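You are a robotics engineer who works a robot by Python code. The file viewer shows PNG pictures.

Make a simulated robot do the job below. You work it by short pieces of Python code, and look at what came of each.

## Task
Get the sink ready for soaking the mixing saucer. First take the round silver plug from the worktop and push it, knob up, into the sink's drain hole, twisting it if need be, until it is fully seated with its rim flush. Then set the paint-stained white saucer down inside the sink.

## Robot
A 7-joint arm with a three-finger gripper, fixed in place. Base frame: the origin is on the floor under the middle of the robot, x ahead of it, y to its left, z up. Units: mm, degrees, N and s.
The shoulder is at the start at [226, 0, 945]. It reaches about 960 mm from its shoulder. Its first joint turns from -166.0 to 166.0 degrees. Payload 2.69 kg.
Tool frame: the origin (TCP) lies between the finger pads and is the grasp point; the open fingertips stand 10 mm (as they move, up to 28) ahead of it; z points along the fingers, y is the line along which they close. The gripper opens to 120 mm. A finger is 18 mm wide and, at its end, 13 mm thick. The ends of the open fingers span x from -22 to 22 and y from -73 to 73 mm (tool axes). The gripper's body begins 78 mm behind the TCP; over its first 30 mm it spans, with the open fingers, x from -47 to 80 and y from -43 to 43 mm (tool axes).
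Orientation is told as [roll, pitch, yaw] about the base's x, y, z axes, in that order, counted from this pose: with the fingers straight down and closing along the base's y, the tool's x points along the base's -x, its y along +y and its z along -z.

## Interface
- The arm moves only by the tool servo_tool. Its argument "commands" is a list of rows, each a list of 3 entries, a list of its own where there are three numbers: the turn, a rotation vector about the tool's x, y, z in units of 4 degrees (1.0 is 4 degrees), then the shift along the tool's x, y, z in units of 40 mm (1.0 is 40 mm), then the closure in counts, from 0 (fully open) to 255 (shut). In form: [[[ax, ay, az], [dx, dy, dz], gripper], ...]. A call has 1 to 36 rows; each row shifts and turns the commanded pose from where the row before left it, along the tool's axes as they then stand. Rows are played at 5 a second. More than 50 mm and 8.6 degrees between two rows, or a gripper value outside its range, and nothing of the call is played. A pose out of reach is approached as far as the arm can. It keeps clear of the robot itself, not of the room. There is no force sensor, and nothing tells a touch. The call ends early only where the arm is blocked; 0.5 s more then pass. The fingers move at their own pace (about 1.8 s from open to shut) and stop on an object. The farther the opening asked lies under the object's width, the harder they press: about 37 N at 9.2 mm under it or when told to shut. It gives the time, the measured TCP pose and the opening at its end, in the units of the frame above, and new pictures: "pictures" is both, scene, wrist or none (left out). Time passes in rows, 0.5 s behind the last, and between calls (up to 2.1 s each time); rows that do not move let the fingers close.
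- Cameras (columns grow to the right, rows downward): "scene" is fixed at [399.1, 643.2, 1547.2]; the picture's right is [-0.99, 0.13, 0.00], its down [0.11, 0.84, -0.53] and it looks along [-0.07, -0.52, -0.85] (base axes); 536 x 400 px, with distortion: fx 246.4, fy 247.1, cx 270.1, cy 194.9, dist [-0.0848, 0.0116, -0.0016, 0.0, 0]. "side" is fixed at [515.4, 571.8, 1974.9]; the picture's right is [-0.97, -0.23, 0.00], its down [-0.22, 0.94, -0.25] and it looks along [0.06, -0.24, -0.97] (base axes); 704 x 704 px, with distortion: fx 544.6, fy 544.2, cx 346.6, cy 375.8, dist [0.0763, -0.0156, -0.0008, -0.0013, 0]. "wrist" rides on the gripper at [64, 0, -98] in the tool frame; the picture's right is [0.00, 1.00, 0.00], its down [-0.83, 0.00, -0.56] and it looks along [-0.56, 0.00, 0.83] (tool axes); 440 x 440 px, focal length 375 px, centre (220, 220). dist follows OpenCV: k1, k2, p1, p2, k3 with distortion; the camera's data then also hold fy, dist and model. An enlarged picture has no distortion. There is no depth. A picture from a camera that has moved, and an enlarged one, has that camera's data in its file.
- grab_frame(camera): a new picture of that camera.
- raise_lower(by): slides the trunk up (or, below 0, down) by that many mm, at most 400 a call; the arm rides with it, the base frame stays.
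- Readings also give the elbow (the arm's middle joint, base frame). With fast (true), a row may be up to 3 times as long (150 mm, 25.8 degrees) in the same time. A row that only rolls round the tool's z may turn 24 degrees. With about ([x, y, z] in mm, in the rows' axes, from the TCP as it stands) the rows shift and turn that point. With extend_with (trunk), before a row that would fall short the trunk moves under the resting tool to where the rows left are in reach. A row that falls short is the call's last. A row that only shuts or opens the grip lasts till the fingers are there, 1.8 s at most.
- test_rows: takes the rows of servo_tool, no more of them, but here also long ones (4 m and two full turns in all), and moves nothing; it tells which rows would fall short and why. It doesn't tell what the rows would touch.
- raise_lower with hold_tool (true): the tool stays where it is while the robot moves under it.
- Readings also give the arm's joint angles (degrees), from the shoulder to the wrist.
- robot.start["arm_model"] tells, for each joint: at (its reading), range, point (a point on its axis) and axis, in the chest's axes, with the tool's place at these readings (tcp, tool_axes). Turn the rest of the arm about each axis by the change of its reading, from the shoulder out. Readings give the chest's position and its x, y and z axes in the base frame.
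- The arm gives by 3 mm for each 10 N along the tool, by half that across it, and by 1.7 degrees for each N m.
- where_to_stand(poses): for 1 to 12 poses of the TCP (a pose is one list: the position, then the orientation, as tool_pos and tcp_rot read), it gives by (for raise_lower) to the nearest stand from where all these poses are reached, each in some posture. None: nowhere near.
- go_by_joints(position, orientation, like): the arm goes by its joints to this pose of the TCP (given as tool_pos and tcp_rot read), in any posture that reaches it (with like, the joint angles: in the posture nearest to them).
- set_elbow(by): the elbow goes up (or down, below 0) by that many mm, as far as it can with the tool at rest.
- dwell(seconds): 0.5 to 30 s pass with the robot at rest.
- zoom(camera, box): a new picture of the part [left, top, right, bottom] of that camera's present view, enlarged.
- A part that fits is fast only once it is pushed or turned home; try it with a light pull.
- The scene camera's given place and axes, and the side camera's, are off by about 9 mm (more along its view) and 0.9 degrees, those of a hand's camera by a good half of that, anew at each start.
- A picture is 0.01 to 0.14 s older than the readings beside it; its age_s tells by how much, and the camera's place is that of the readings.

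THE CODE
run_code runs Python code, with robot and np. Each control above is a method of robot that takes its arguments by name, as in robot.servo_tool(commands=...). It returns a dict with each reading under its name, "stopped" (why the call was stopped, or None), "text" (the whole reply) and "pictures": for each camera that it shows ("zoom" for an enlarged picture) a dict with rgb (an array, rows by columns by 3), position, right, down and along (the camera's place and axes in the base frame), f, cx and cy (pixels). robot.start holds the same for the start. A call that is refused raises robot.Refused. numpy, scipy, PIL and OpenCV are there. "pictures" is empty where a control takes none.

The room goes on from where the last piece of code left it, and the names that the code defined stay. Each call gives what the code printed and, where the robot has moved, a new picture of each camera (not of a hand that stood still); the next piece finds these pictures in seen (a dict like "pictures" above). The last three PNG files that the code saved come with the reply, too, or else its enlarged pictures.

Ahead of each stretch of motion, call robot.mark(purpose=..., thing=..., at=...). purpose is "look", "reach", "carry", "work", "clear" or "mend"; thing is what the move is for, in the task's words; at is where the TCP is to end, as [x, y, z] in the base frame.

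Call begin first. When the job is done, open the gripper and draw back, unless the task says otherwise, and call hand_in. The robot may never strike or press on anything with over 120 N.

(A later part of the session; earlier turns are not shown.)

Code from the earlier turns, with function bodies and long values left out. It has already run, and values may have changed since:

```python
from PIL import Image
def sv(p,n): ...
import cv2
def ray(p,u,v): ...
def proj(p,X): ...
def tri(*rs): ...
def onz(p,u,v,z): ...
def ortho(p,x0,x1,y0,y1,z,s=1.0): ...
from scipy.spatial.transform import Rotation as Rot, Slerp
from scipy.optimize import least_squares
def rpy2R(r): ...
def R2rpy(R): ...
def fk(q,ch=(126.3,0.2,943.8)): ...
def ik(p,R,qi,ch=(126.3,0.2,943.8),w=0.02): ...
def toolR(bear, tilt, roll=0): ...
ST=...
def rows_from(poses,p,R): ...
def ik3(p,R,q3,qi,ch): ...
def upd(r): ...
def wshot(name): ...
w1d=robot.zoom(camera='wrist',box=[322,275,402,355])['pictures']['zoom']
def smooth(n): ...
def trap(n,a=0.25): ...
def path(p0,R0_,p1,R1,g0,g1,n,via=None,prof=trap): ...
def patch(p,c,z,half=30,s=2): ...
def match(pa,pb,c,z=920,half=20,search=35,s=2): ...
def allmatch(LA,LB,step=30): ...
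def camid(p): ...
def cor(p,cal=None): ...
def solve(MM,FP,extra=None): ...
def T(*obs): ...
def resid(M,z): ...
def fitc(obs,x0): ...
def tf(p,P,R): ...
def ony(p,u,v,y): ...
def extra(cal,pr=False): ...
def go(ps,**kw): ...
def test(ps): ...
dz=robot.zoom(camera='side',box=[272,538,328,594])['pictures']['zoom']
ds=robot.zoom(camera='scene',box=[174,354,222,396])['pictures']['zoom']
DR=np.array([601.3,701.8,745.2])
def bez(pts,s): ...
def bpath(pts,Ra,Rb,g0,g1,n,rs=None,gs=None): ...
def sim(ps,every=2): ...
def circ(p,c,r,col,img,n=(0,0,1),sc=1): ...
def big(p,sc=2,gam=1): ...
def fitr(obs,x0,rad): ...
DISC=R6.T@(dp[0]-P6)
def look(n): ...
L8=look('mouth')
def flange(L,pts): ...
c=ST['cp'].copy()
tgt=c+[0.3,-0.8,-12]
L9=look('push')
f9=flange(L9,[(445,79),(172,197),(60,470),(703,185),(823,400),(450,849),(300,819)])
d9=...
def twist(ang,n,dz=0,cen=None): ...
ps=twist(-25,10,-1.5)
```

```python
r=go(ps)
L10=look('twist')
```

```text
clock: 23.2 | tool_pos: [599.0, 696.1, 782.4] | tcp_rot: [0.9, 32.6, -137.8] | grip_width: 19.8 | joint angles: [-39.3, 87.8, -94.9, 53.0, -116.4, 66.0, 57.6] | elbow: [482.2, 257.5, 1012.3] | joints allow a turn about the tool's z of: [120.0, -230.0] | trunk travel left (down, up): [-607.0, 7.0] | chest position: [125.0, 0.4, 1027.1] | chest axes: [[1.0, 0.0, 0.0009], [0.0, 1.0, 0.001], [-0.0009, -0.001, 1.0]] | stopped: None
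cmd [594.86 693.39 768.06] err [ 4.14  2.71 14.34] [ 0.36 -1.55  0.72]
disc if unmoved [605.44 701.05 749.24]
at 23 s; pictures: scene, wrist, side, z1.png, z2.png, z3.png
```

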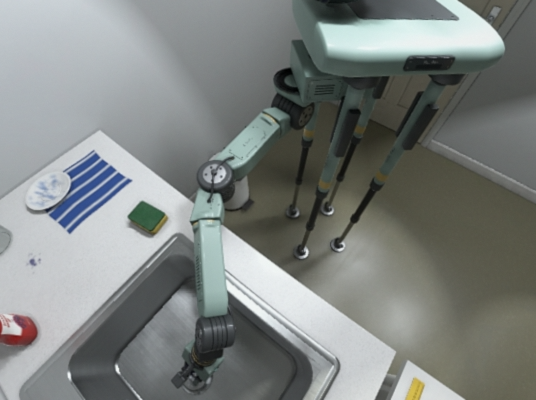

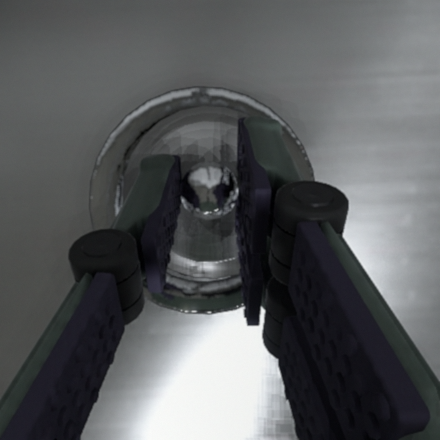

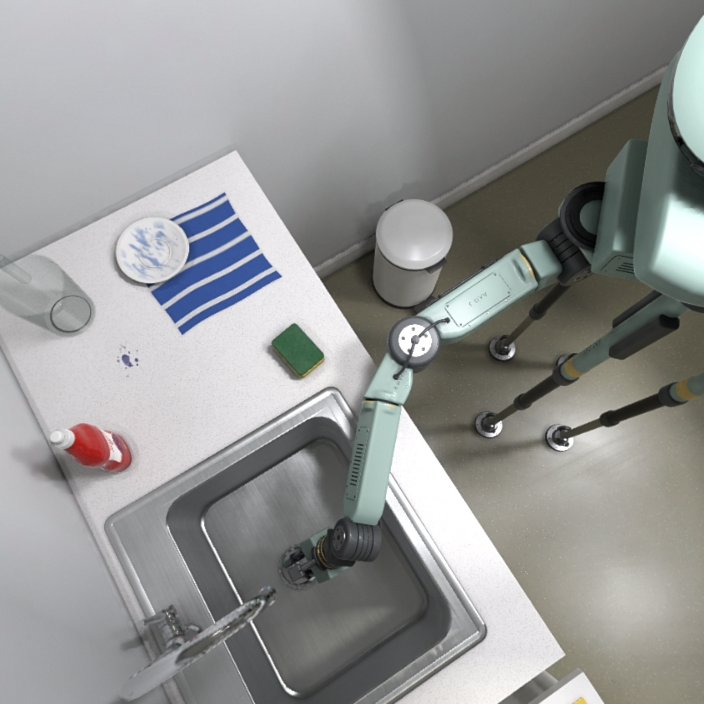

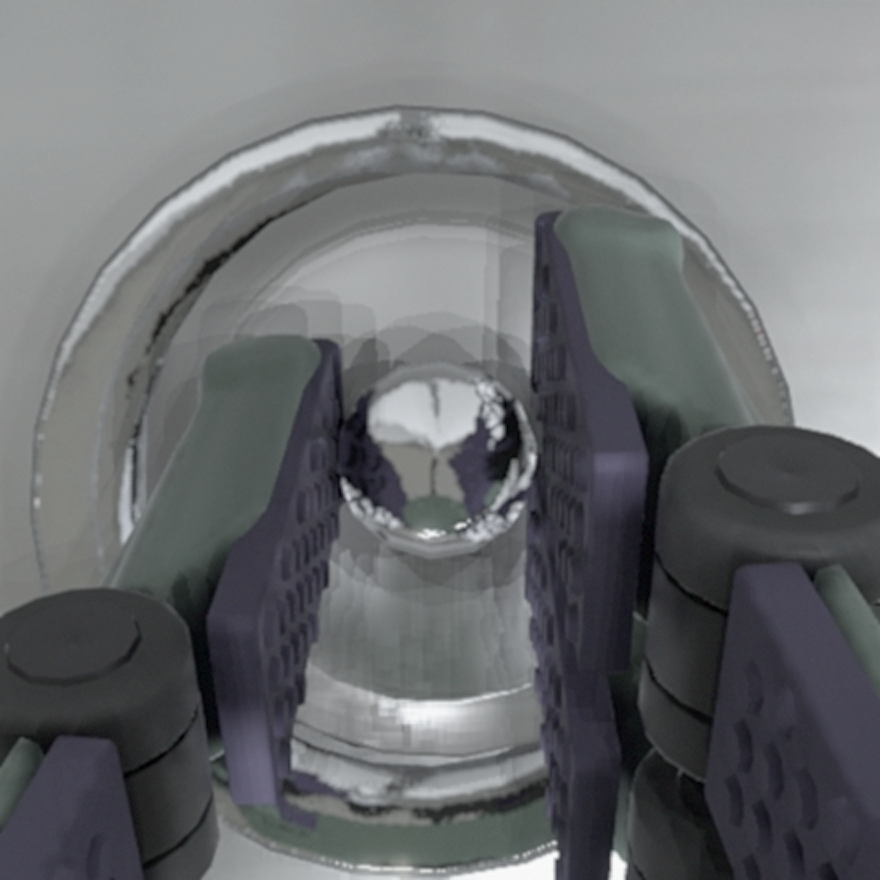

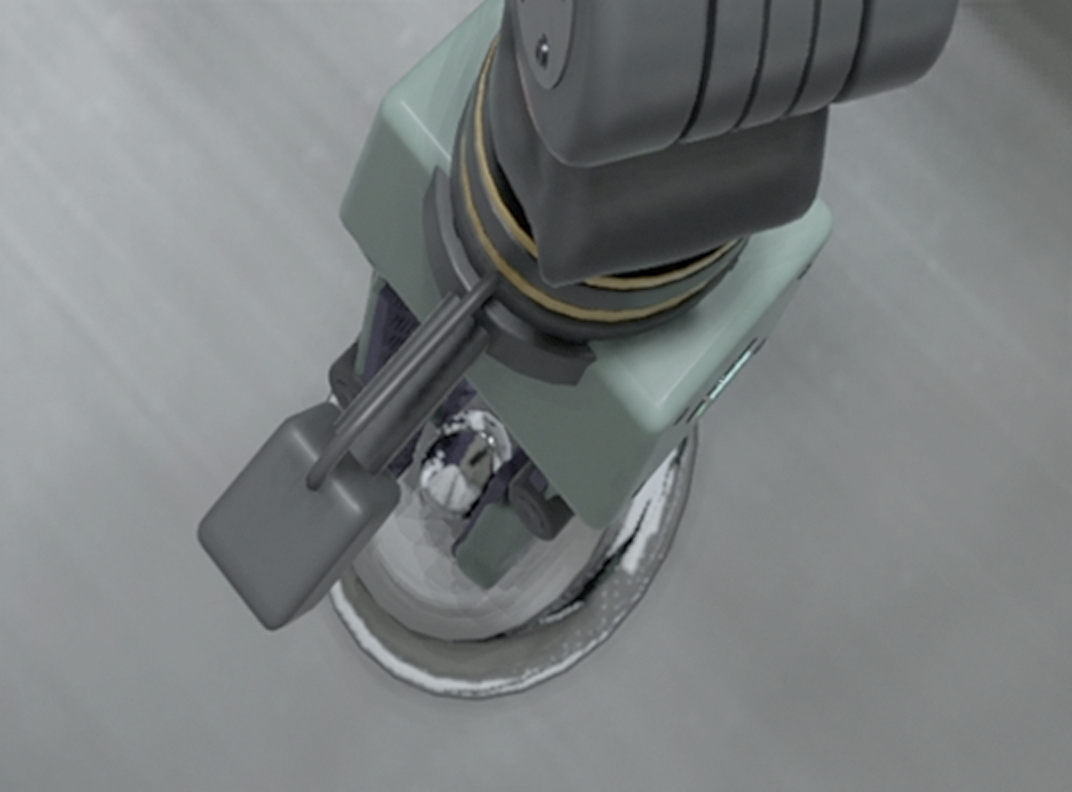

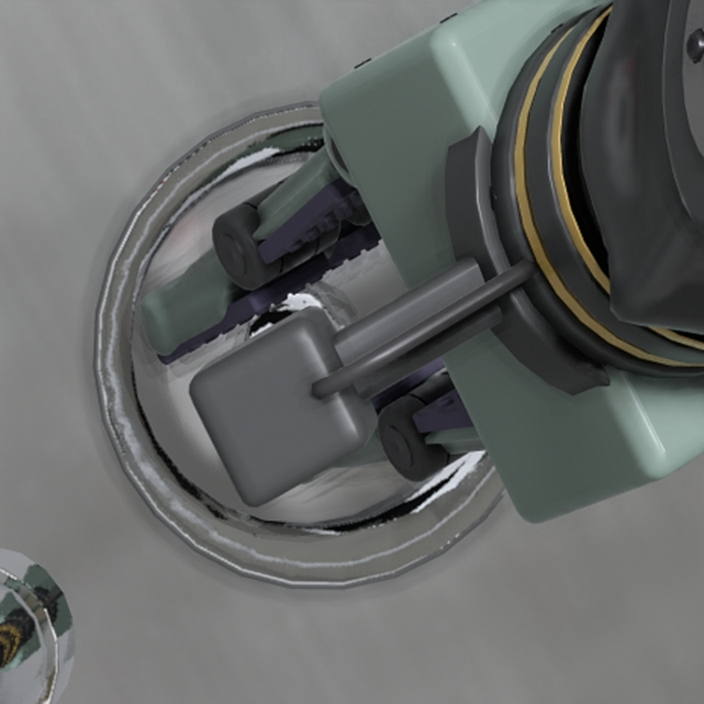

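```python
from scipy.ndimage import map_coordinates, gaussian_filter1d
def polar(p,c,r0,r1,dr=0.05,n=360):
    t=np.linspace(0,2*np.pi,n,endpoint=False);rr=np.arange(r0,r1,dr)
    X=np.array(c)+np.stack([np.outer(rr,np.cos(t)),np.outer(rr,np.sin(t)),np.zeros((len(rr),n))],-1).reshape(-1,3)
    U=proj(cor(p),X);g=cv2.cvtColor(np.asarray(p['rgb']).astype('uint8'),cv2.COLOR_RGB2GRAY).astype(float)
    return map_coordinates(g,[U[1]-.5,U[0]-.5],order=1).reshape(len(rr),n),rr,t
f10=flange(L10,[(415,105),(165,200),(32,490),(690,228),(793,415),(420,873),(270,843)])
d10=fitr([(L10[0],[(u/2,v/2) for u,v in [(435,172),(243,246),(162,378),(440,758),(310,730),(600,212)]])],[601,702,750],33.7);print(d10,d10[0]-f10)
ims=[]
for L,f in ((L8,np.array([601.85,699.8,743.14])),(L9,f9),(L10,f10)):
    A,rr,t=polar(L[0],f,24,50,0.1,900);ims.append((255*(A/255)**.7).astype('uint8'))
Image.fromarray(np.vstack(ims)).save('z1.png')
ims=[]
for p in (dz,ds,w1d):
    A,rr,t=polar(p,DR,16,50,0.1,900);ims.append((255*(A/255)**.7).astype('uint8'))
Image.fromarray(np.vstack(ims)).save('z2.png')
Image.fromarray(big(w1d,2,0.6)).save('z3.png')
```

```text
flange (array([601.53, 700.16, 744.26]), 0.2) disc-flange [3.91 0.89 4.99]
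(array([605.85, 699.57, 749.8 ]), 0.21) [ 4.32 -0.59  5.55]
at 23 s; pictures: z1.png, z2.png, z3.png
```

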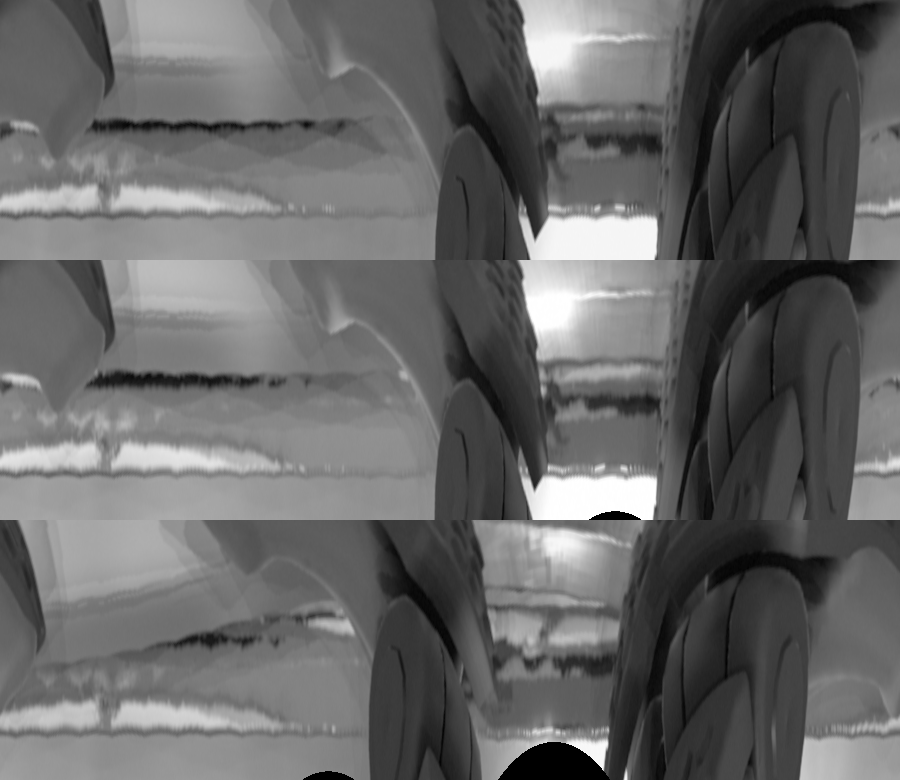

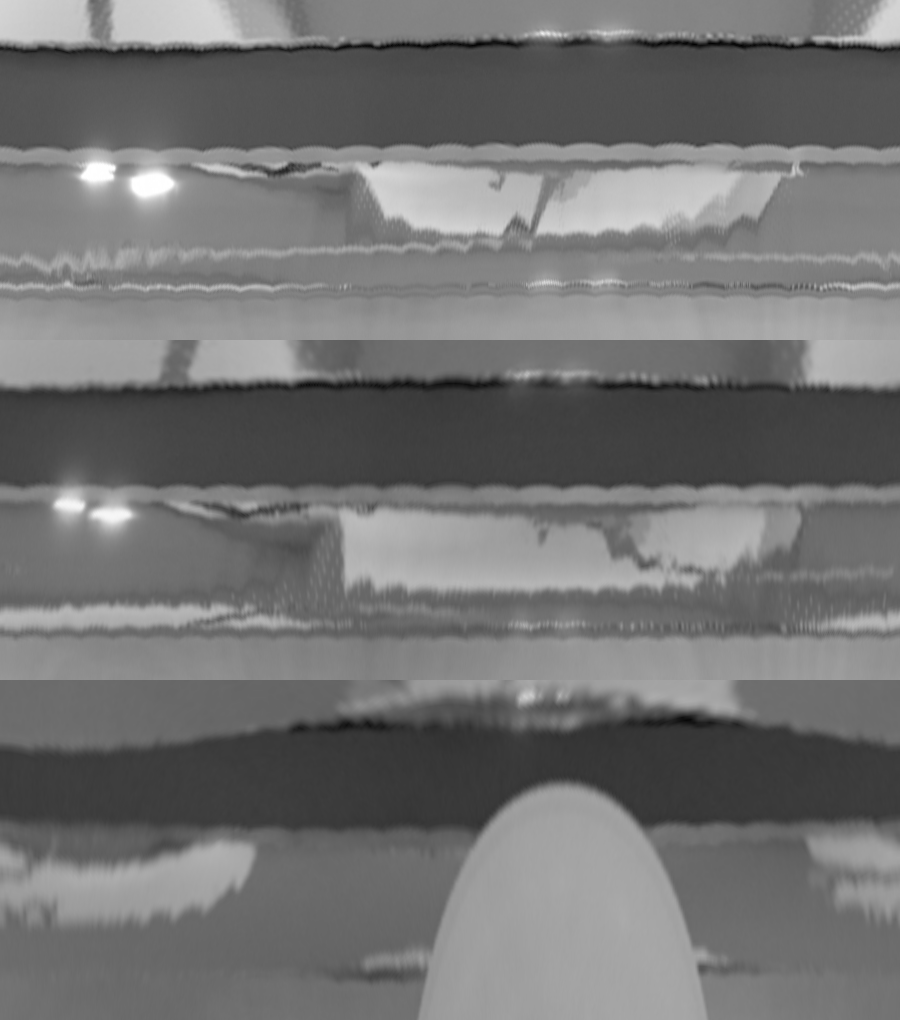

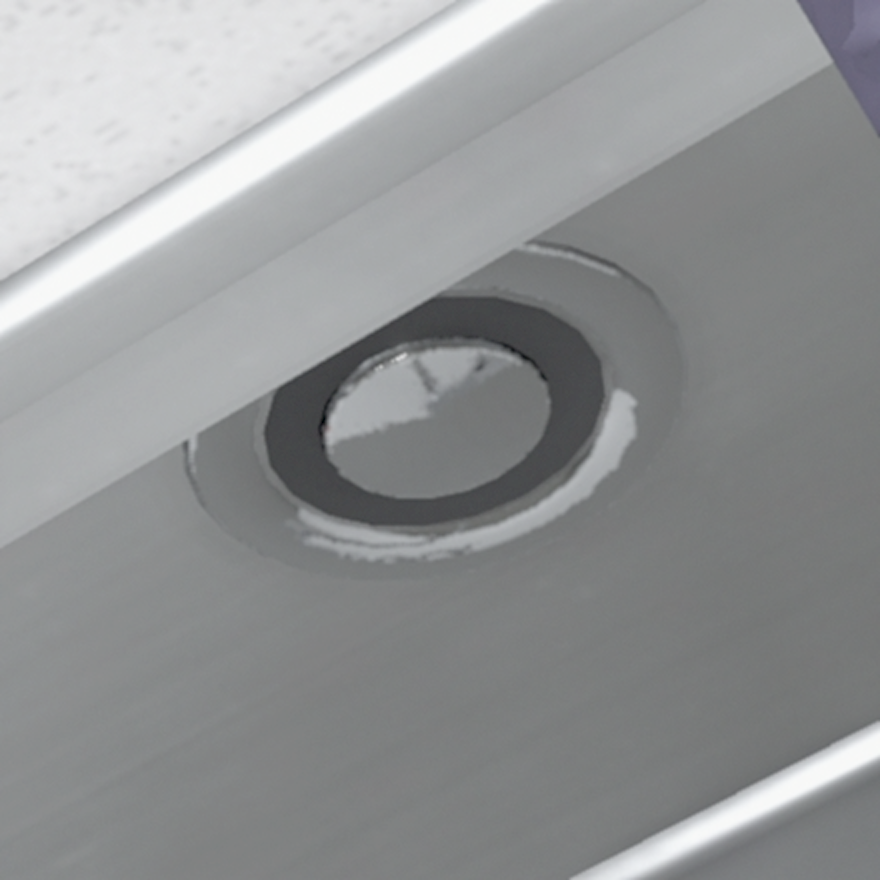

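```python
tgt=np.array([597.4,691.0,776.0])
robot.mark(purpose='work',thing='round silver plug into the drain hole',at=[598.0,692.5,781.0])
ps=twist(25,10,0)
dlt=tgt-ps[-1][0];S=trap(10)
ps=[(P+np.array([dlt[0]*s,dlt[1]*s,dlt[2]*min(1,(i+1)/3)]),Q,g) for i,((P,Q,g),s) in enumerate(zip(ps,S))]
r=go(ps)
L11=look('back')
```

```text
clock: 25.4 | tool_pos: [598.3, 691.3, 781.9] | tcp_rot: [0.2, 31.4, -114.2] | grip_width: 19.8 | joint angles: [-32.3, 86.2, -91.1, 57.5, -107.2, 58.9, 28.6] | elbow: [509.5, 222.1, 1001.5] | joints allow a turn about the tool's z of: [150.0, -200.0] | trunk travel left (down, up): [-607.0, 7.0] | chest position: [125.3, 0.8, 1027.0] | chest axes: [[1.0, 0.0, 0.0004], [0.0, 1.0, 0.0004], [-0.0004, -0.0004, 1.0]] | stopped: None
cmd [597.4 691.  776. ] err [0.9 0.3 5.9] [ 0.11 -0.24 -0.3 ]
disc if unmoved [601.57 697.94 748.57]
at 25 s; pictures: scene, wrist, side, z1.png, z2.png, z3.png
```

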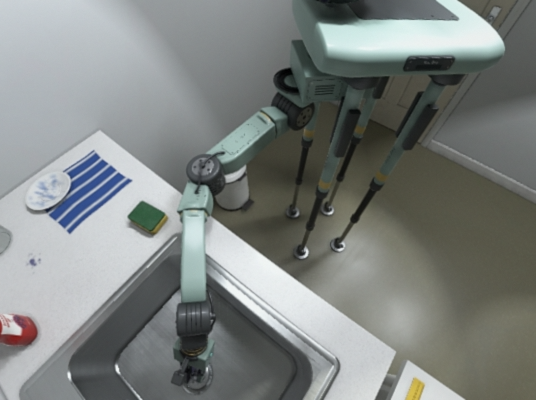

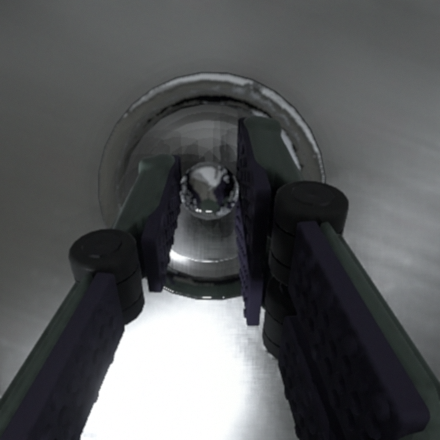

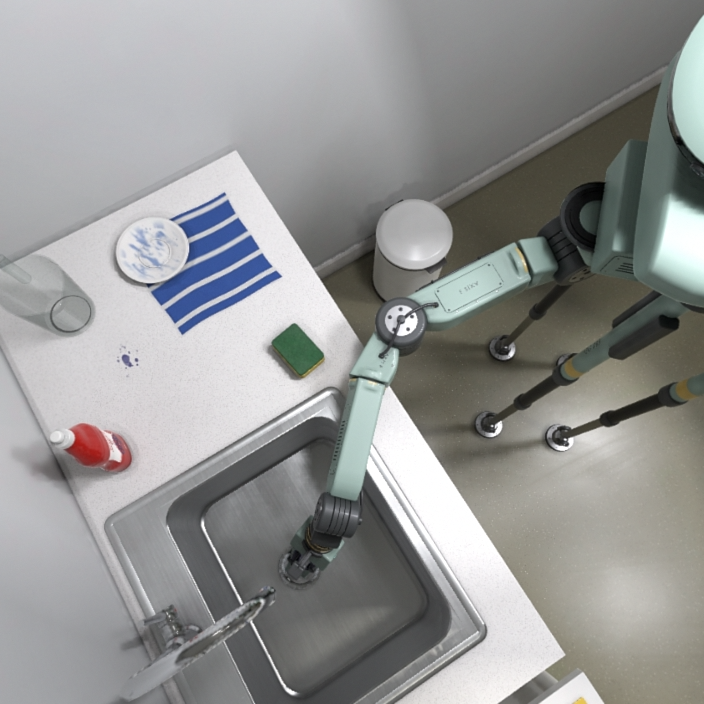

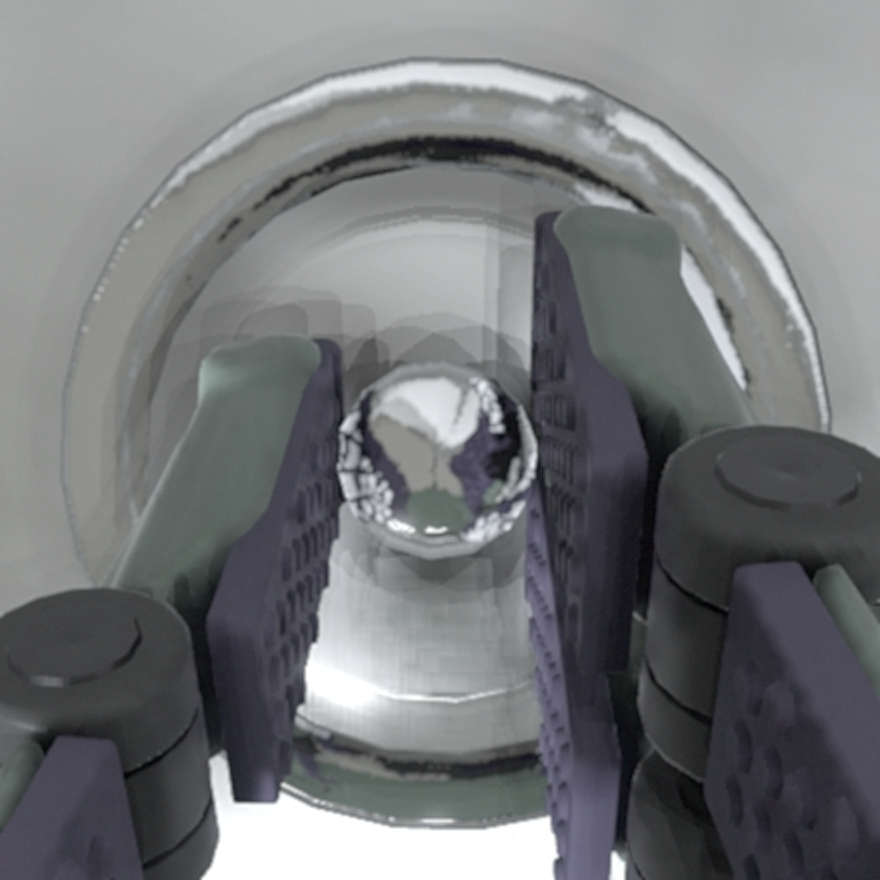

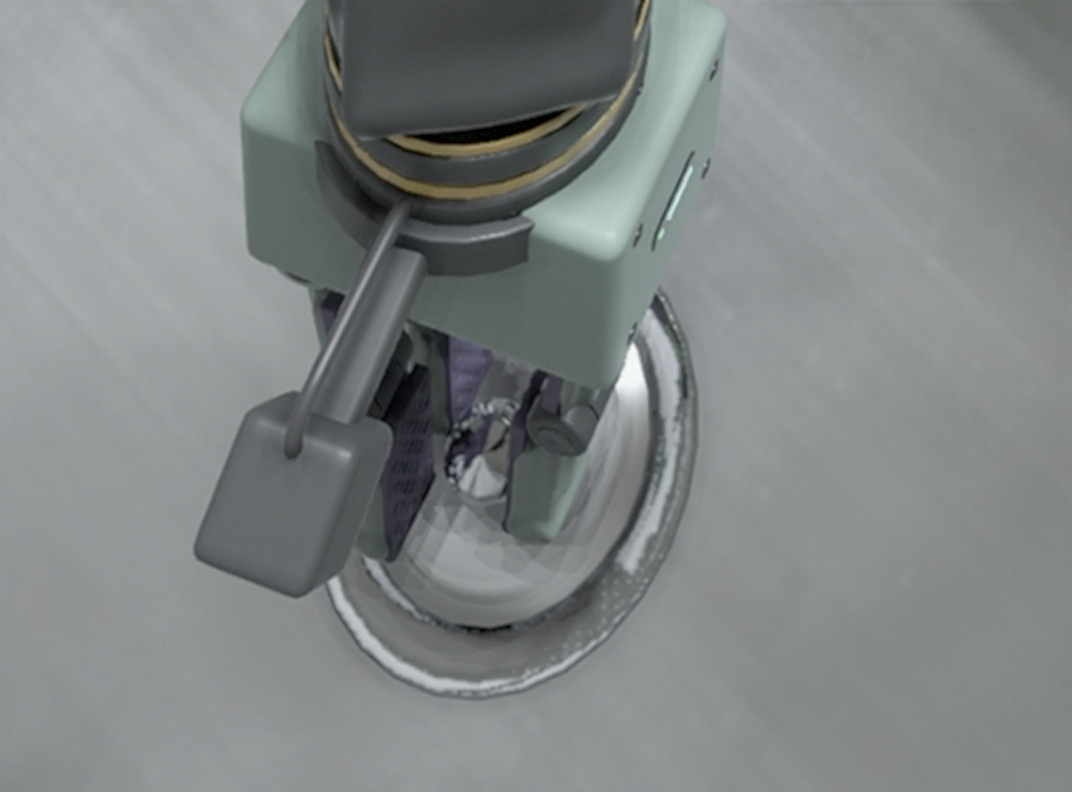

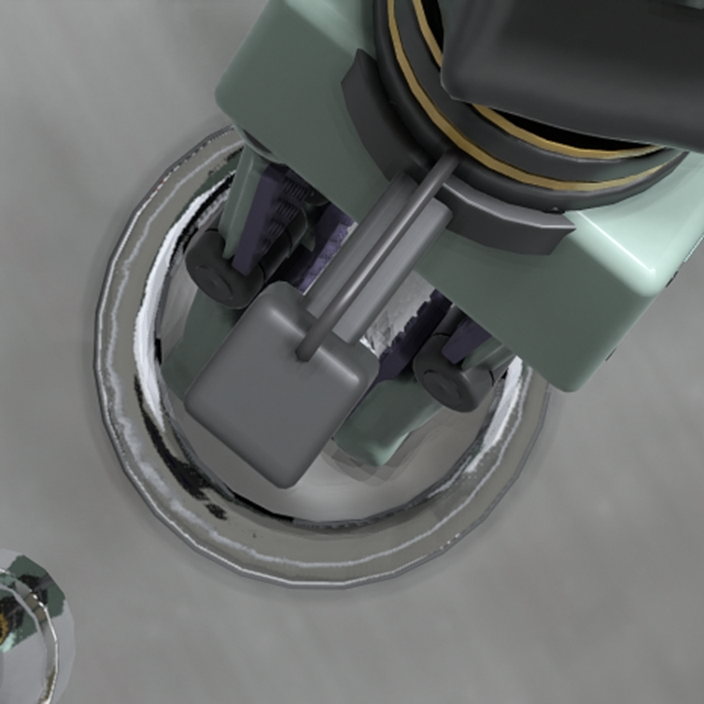

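```python
def edgefit(p,c,rad,angs,span=1.6,mode='dark'):
    c=np.array(c,float)
    for it in range(3):
        A,rr,t=polar(p,c,rad-span,rad+span,0.04,360)
        A=gaussian_filter1d(A,3,axis=0)
        pts=[]
        for a in angs:
            i=int(round(a))%360;col=A[:,i]
            j=np.argmin(col) if mode=='dark' else np.argmax(np.abs(np.gradient(col)))
            if 3<j<len(rr)-4: pts.append(proj(cor(p),c+rr[j]*np.array([np.cos(t[i]),np.sin(t[i]),0])))
        f=lambda x:[np.linalg.norm(onz(cor(p),u,v,x[2])[:2]-x[:2])-rad for u,v in pts]
        r=least_squares(f,c,loss='soft_l1',f_scale=0.15);c=r.x
    return c,round(float(np.median(np.abs(r.fun))),2),len(pts)
def fmeas(L,guess):
    w,s,d,P,R=L;b=np.degrees(np.arctan2(R[1,2],R[0,2]))
    angs=b+np.r_[np.arange(-78,100,2),np.arange(162,195,2)]
    f=edgefit(w,guess,45.4,angs);o=P+R@DISC-f[0];print('flange',f,'disc-flange',o);return f[0],o
f11=flange(L11,[(450,58),(175,182),(62,450),(703,160),(828,390),(450,828),(300,797)])
for L,f in ((L8,[601.85,699.8,743.14]),(L9,f9),(L10,f10),(L11,f11)): fmeas(L,f)
sz=robot.zoom(camera='scene',box=[184,368,216,394])['pictures']['zoom']; Image.fromarray(big(sz,2,0.7)).save('z1.png')
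wz=robot.zoom(camera='wrist',box=[150,60,240,150])['pictures']['zoom']; Image.fromarray(big(wz,2,0.7)).save('z2.png')
wz2=robot.zoom(camera='wrist',box=[165,230,245,310])['pictures']['zoom']; Image.fromarray(big(wz2,2,0.7)).save('z3.png')
```

```text
flange (array([601.04, 700.32, 743.53]), 0.29) disc-flange [ 0.53 -2.38  5.05]
flange (array([601.95, 699.99, 742.86]), 0.09, 93) disc-flange [-0.93  1.24  8.92]
flange (array([601.43, 699.25, 743.6 ]), 0.1, 95) disc-flange [-0.2   0.61  4.46]
flange (array([601.06, 699.37, 745.98]), 0.12, 92) disc-flange [4.37 1.68 3.26]
flange (array([600.91, 700.66, 743.5 ]), 0.08, 91) disc-flange [ 0.66 -2.72  5.07]
at 25 s; pictures: z1.png, z2.png, z3.png
```

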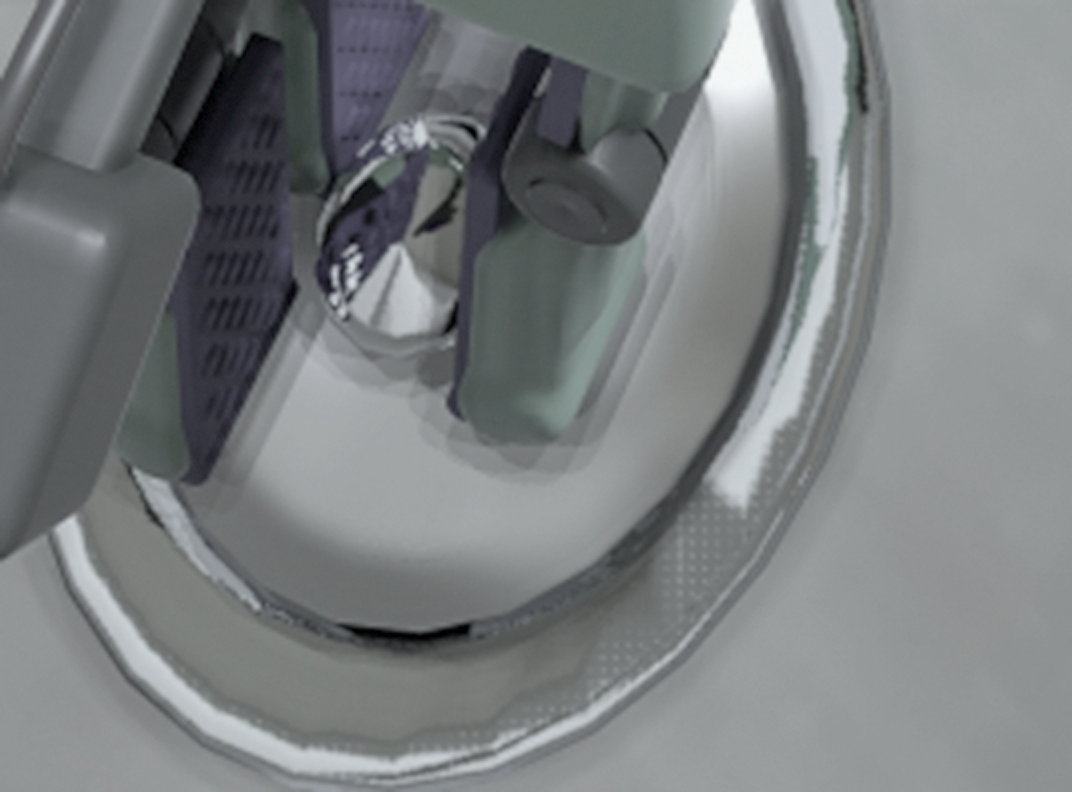

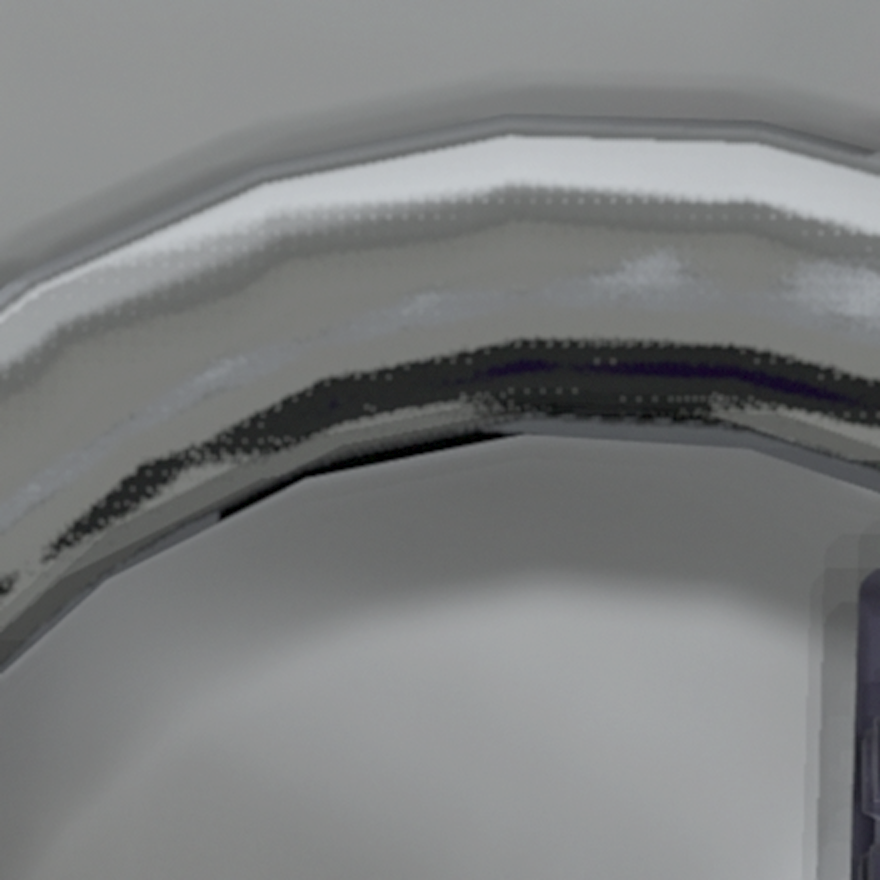

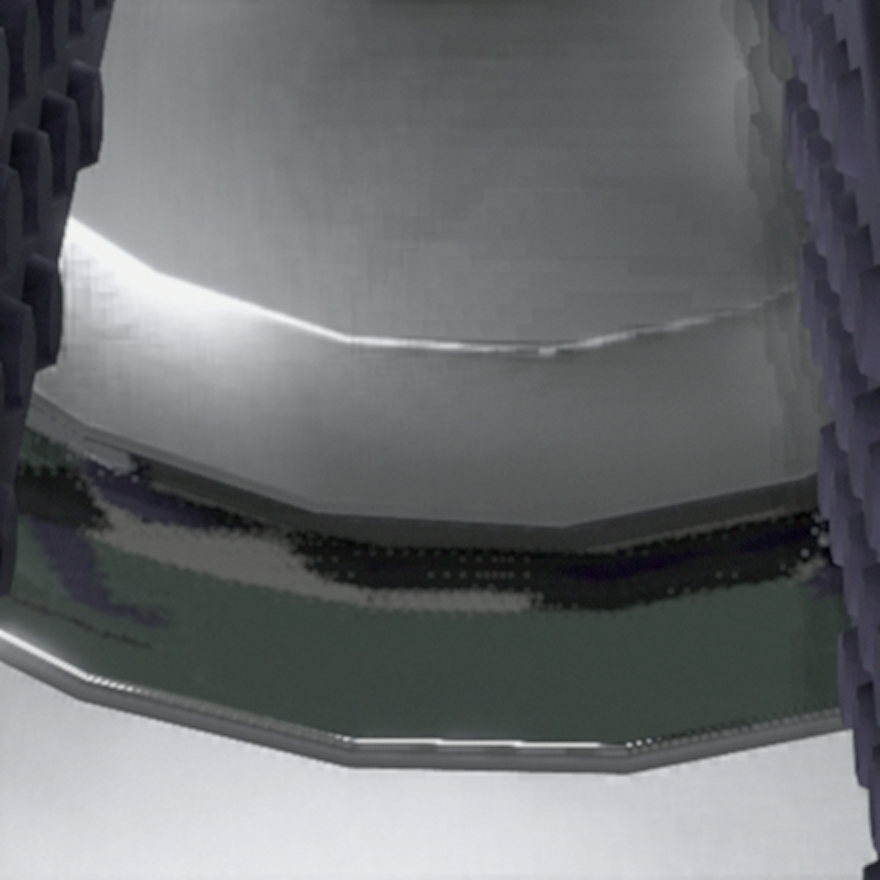

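```python
c=ST['cp'].copy();tgt=c+[-0.7,2.7,0.5]
r=go(path(c,ST['cR'],tgt,ST['cR'],255,255,4))
L12=look('centre');f12,o12=fmeas(L12,[601.2,700,743.6])
```

```text
clock: 26.2 | tool_pos: [597.5, 693.0, 781.5] | tcp_rot: [0.4, 31.1, -114.1] | grip_width: 19.8 | joint angles: [-33.0, 86.2, -91.1, 56.3, -107.0, 59.0, 28.1] | elbow: [509.8, 224.8, 1002.9] | joints allow a turn about the tool's z of: [150.0, -200.0] | trunk travel left (down, up): [-607.0, 7.0] | chest position: [125.2, 0.6, 1027.0] | chest axes: [[1.0, 0.0, 0.0005], [0.0, 1.0, 0.0007], [-0.0005, -0.0007, 1.0]] | stopped: None
cmd [596.7 693.7 776.5] err [ 0.8 -0.7  5. ] [-0.23 -0.27 -0.31]
disc if unmoved [600.79 699.44 748.14]
flange (array([600.65, 700.01, 743.62]), 0.13, 97) disc-flange [ 0.14 -0.57  4.52]
at 26 s; pictures: scene, wrist, side, z1.png, z2.png, z3.png
```

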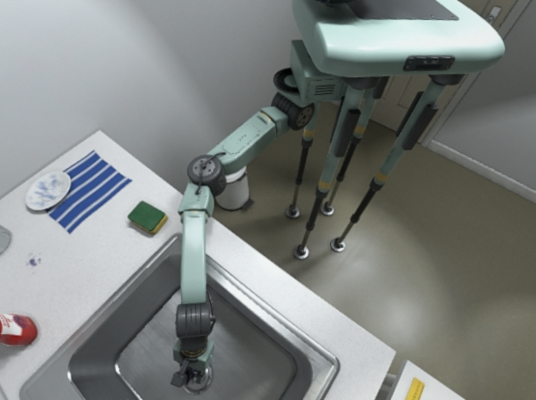

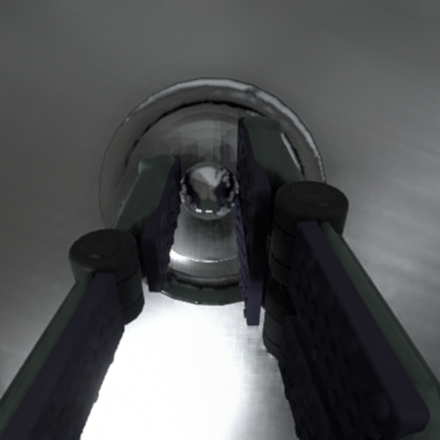

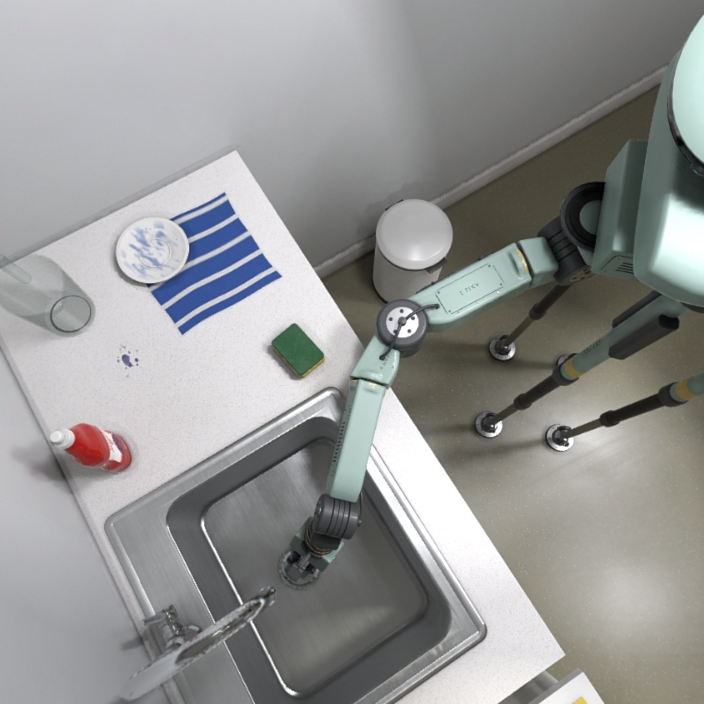

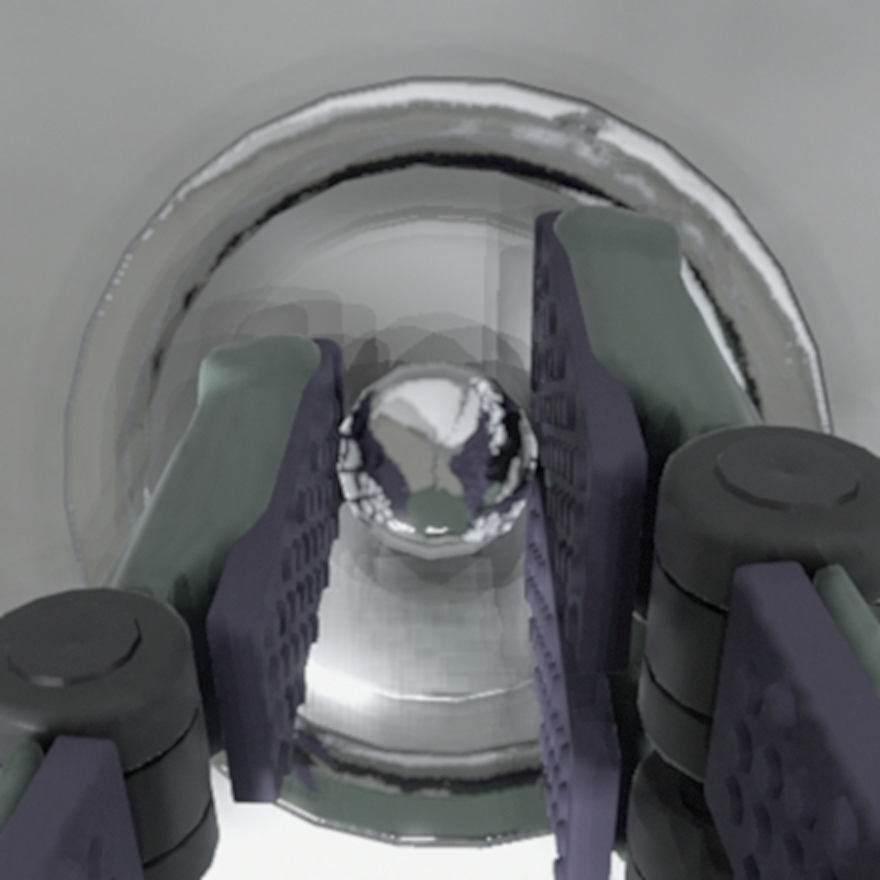

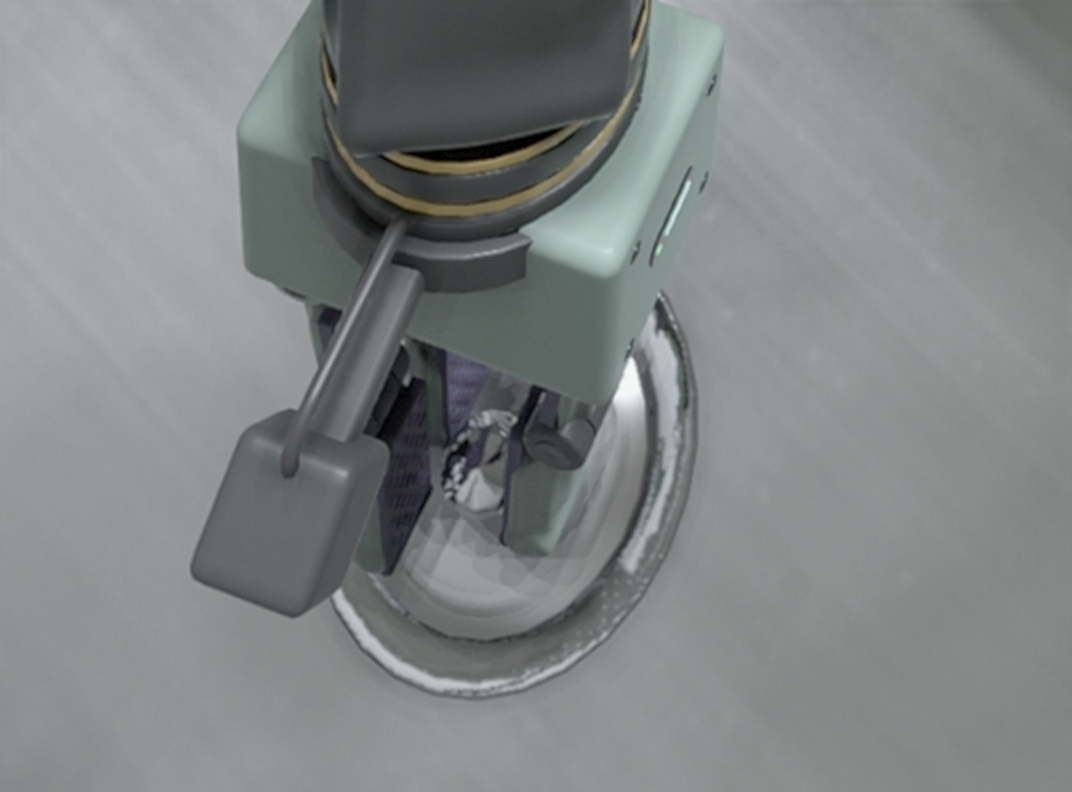

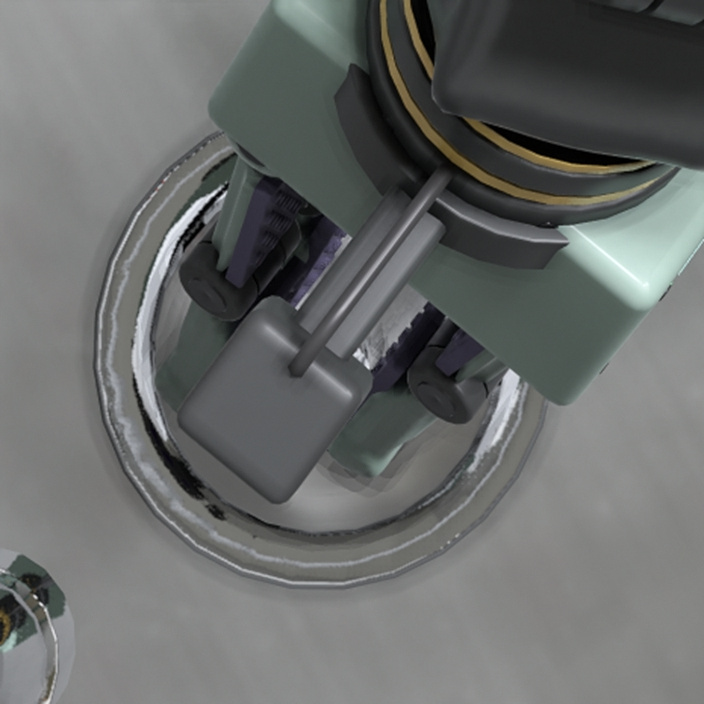

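```python
c=ST['cp'].copy();tgt=np.array([596.3,691.2,764.5])
r=go(path(c,ST['cR'],tgt,ST['cR'],255,255,5)+[(tgt,ST['cR'],255)])
L13=look('press');f13,o13=fmeas(L13,[601.2,700,743.6])
```

```text
clock: 27.6 | tool_pos: [597.3, 692.7, 781.4] | tcp_rot: [0.5, 31.8, -114.1] | grip_width: 19.8 | joint angles: [-32.6, 86.0, -91.2, 57.0, -107.7, 58.3, 28.6] | elbow: [508.2, 222.9, 1003.5] | joints allow a turn about the tool's z of: [150.0, -200.0] | trunk travel left (down, up): [-607.0, 7.0] | chest position: [124.5, -0.2, 1027.3] | chest axes: [[1.0, 0.0, 0.0015], [0.0, 1.0, 0.0017], [-0.0015, -0.0017, 1.0]] | stopped: None
cmd [596.3 691.2 764.5] err [ 1.   1.5 16.9] [ 0.37 -0.63 -0.36]
disc if unmoved [600.81 699.49 748.13]
flange (array([602.38, 700.31, 743.62]), 0.08, 92) disc-flange [-1.57 -0.81  4.5 ]
at 28 s; pictures: scene, wrist, side, z1.png, z2.png, z3.png
```

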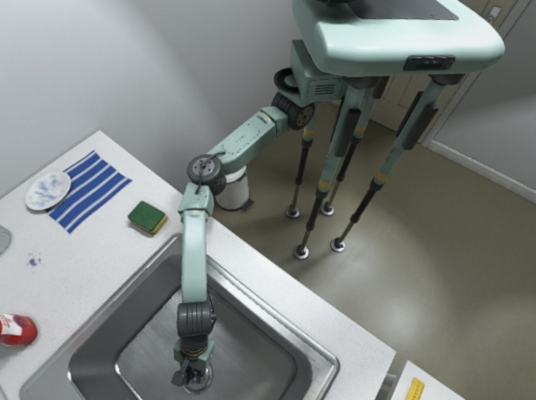

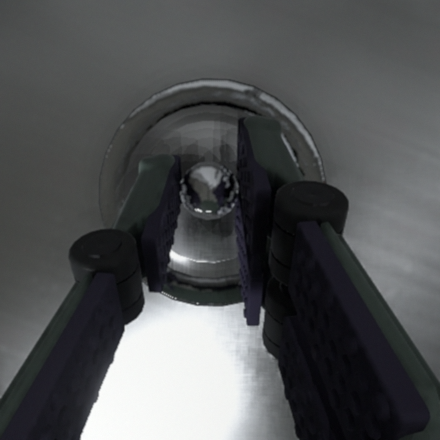

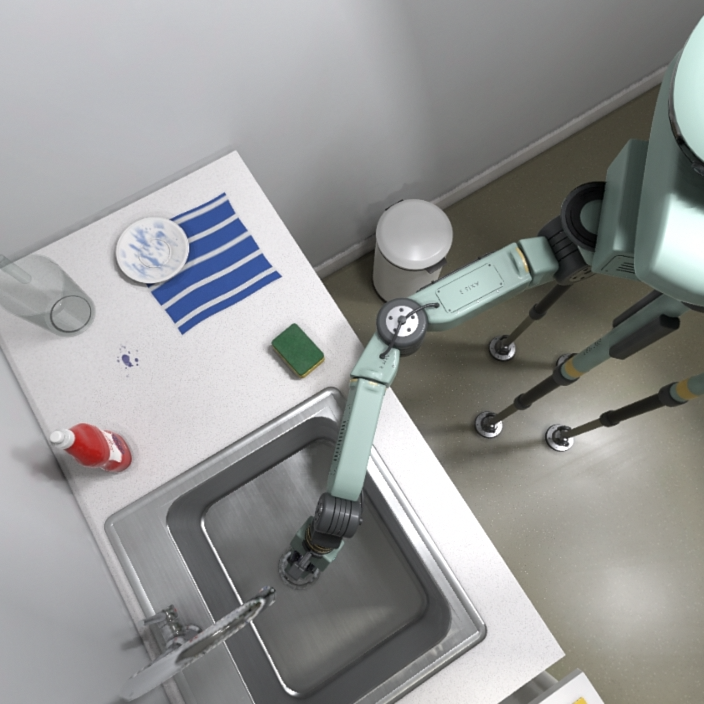

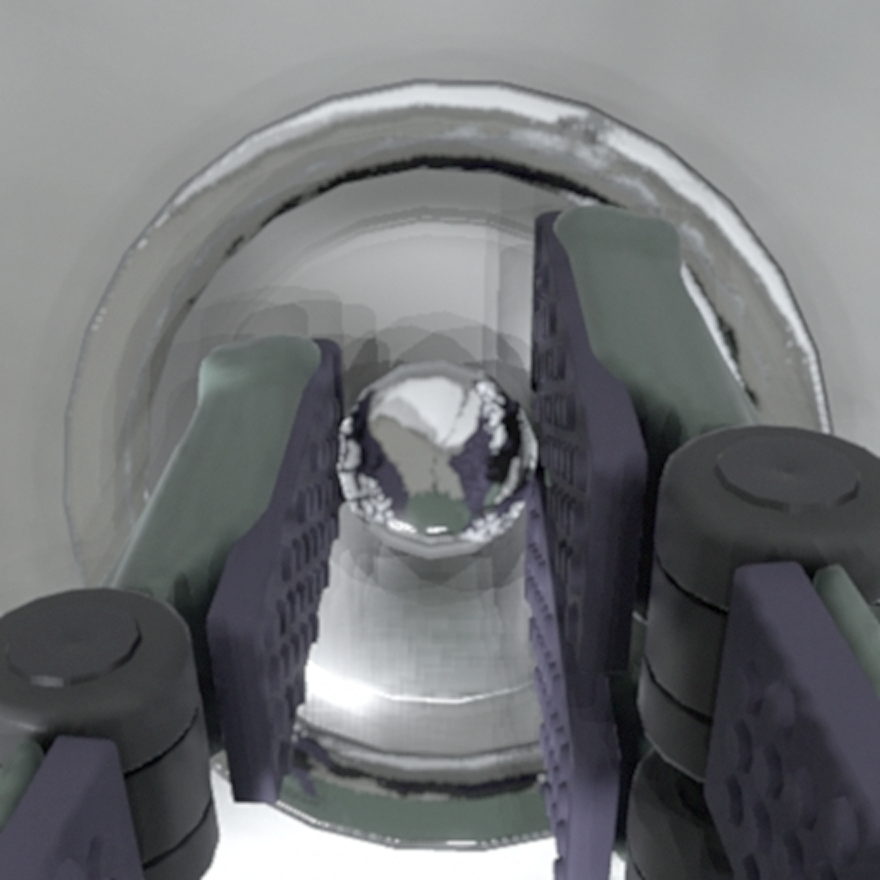

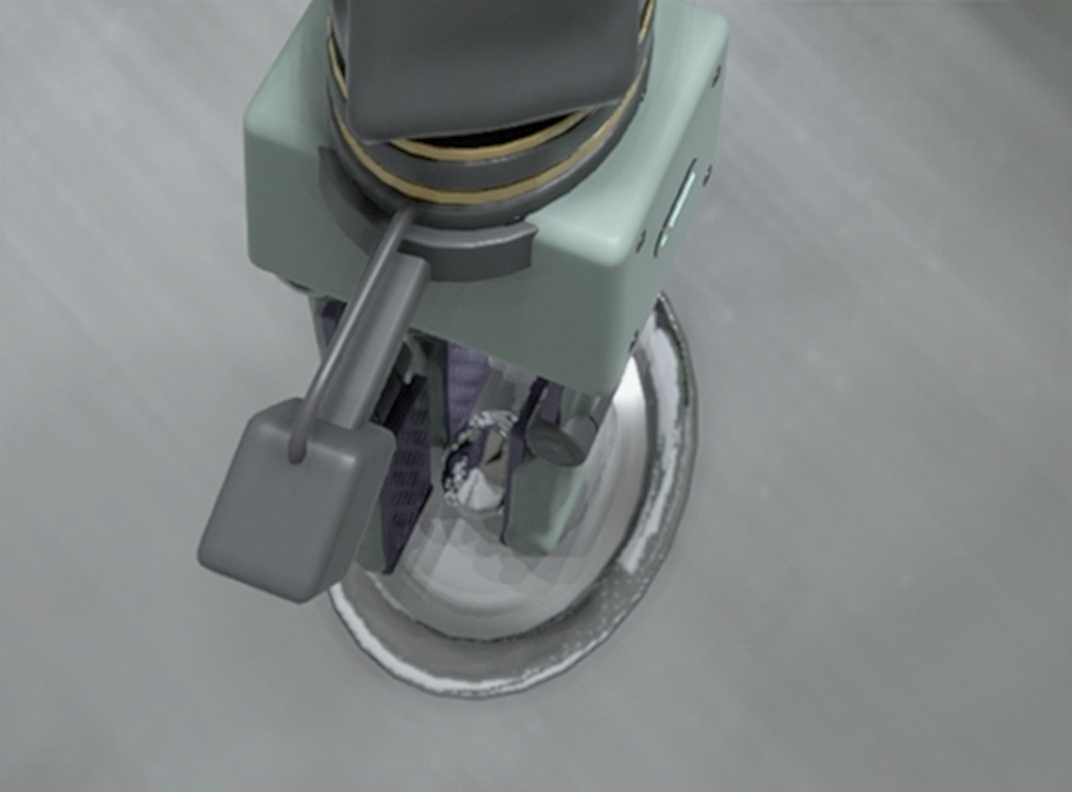

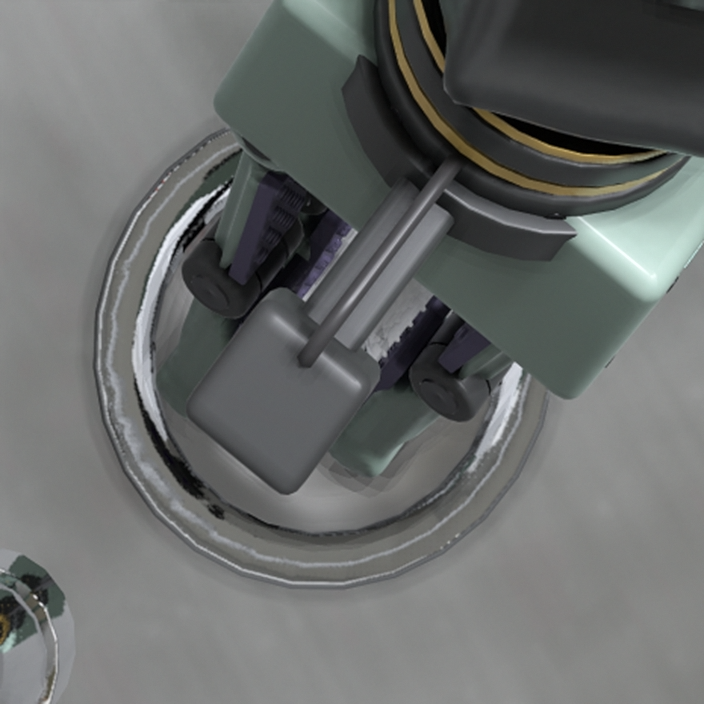

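```python
c=ST['cp'].copy();tgt=np.array([596.9,692.6,779.2])
r=go(path(c,ST['cR'],tgt,ST['cR'],255,255,5))
L14=look('pull');f14,o14=fmeas(L14,[601.2,700,743.6])
def camframe(L,X):
    c=cor(L[0]);A=np.array([c['right'],c['down'],c['along']]);return A@(X-c['position'])
for L in (L8,L9,L11,L12,L13,L14):
    w,s,d,P,R=L;b=np.degrees(np.arctan2(R[1,2],R[0,2]))
    f=edgefit(w,[601.3,700,743.6],45.4,b+np.r_[np.arange(-78,100,2),np.arange(162,195,2)])[0]
    print(camframe(L,f),R.T@(w['position']-P))
```

```text
clock: 28.9 | tool_pos: [597.6, 692.8, 781.6] | tcp_rot: [0.3, 31.3, -114.0] | grip_width: 19.8 | joint angles: [-32.7, 86.2, -91.0, 56.8, -106.9, 58.8, 28.0] | elbow: [509.2, 224.4, 1004.0] | joints allow a turn about the tool's z of: [150.0, -200.0] | trunk travel left (down, up): [-607.0, 7.0] | chest position: [125.7, 0.3, 1028.2] | chest axes: [[1.0, 0.0, -0.0001], [0.0, 1.0, -0.0001], [0.0001, 0.0001, 1.0]] | stopped: None
cmd [596.9 692.6 779.2] err [0.7 0.2 2.4] [-0.01 -0.27 -0.16]
disc if unmoved [600.87 699.38 748.26]
flange (array([601.48, 700.31, 743.81]), 0.12, 96) disc-flange [-0.6  -0.93  4.45]
[ -3.59 -11.22 153.62] [ 62.64   1.49 -97.54]
[ -3.5  -10.93 151.09] [ 64.38   0.12 -99.03]
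[ -3.23 -13.21 150.62] [ 64.1   -2.19 -97.95]
[ -2.98 -11.31 151.45] [ 64.74  -1.1  -99.12]
[ -2.89 -10.79 150.69] [ 65.36   0.36 -97.73]
[ -3.04 -11.16 151.22] [ 65.42  -0.48 -98.56]
at 29 s; pictures: scene, wrist, side, z1.png, z2.png, z3.png
```

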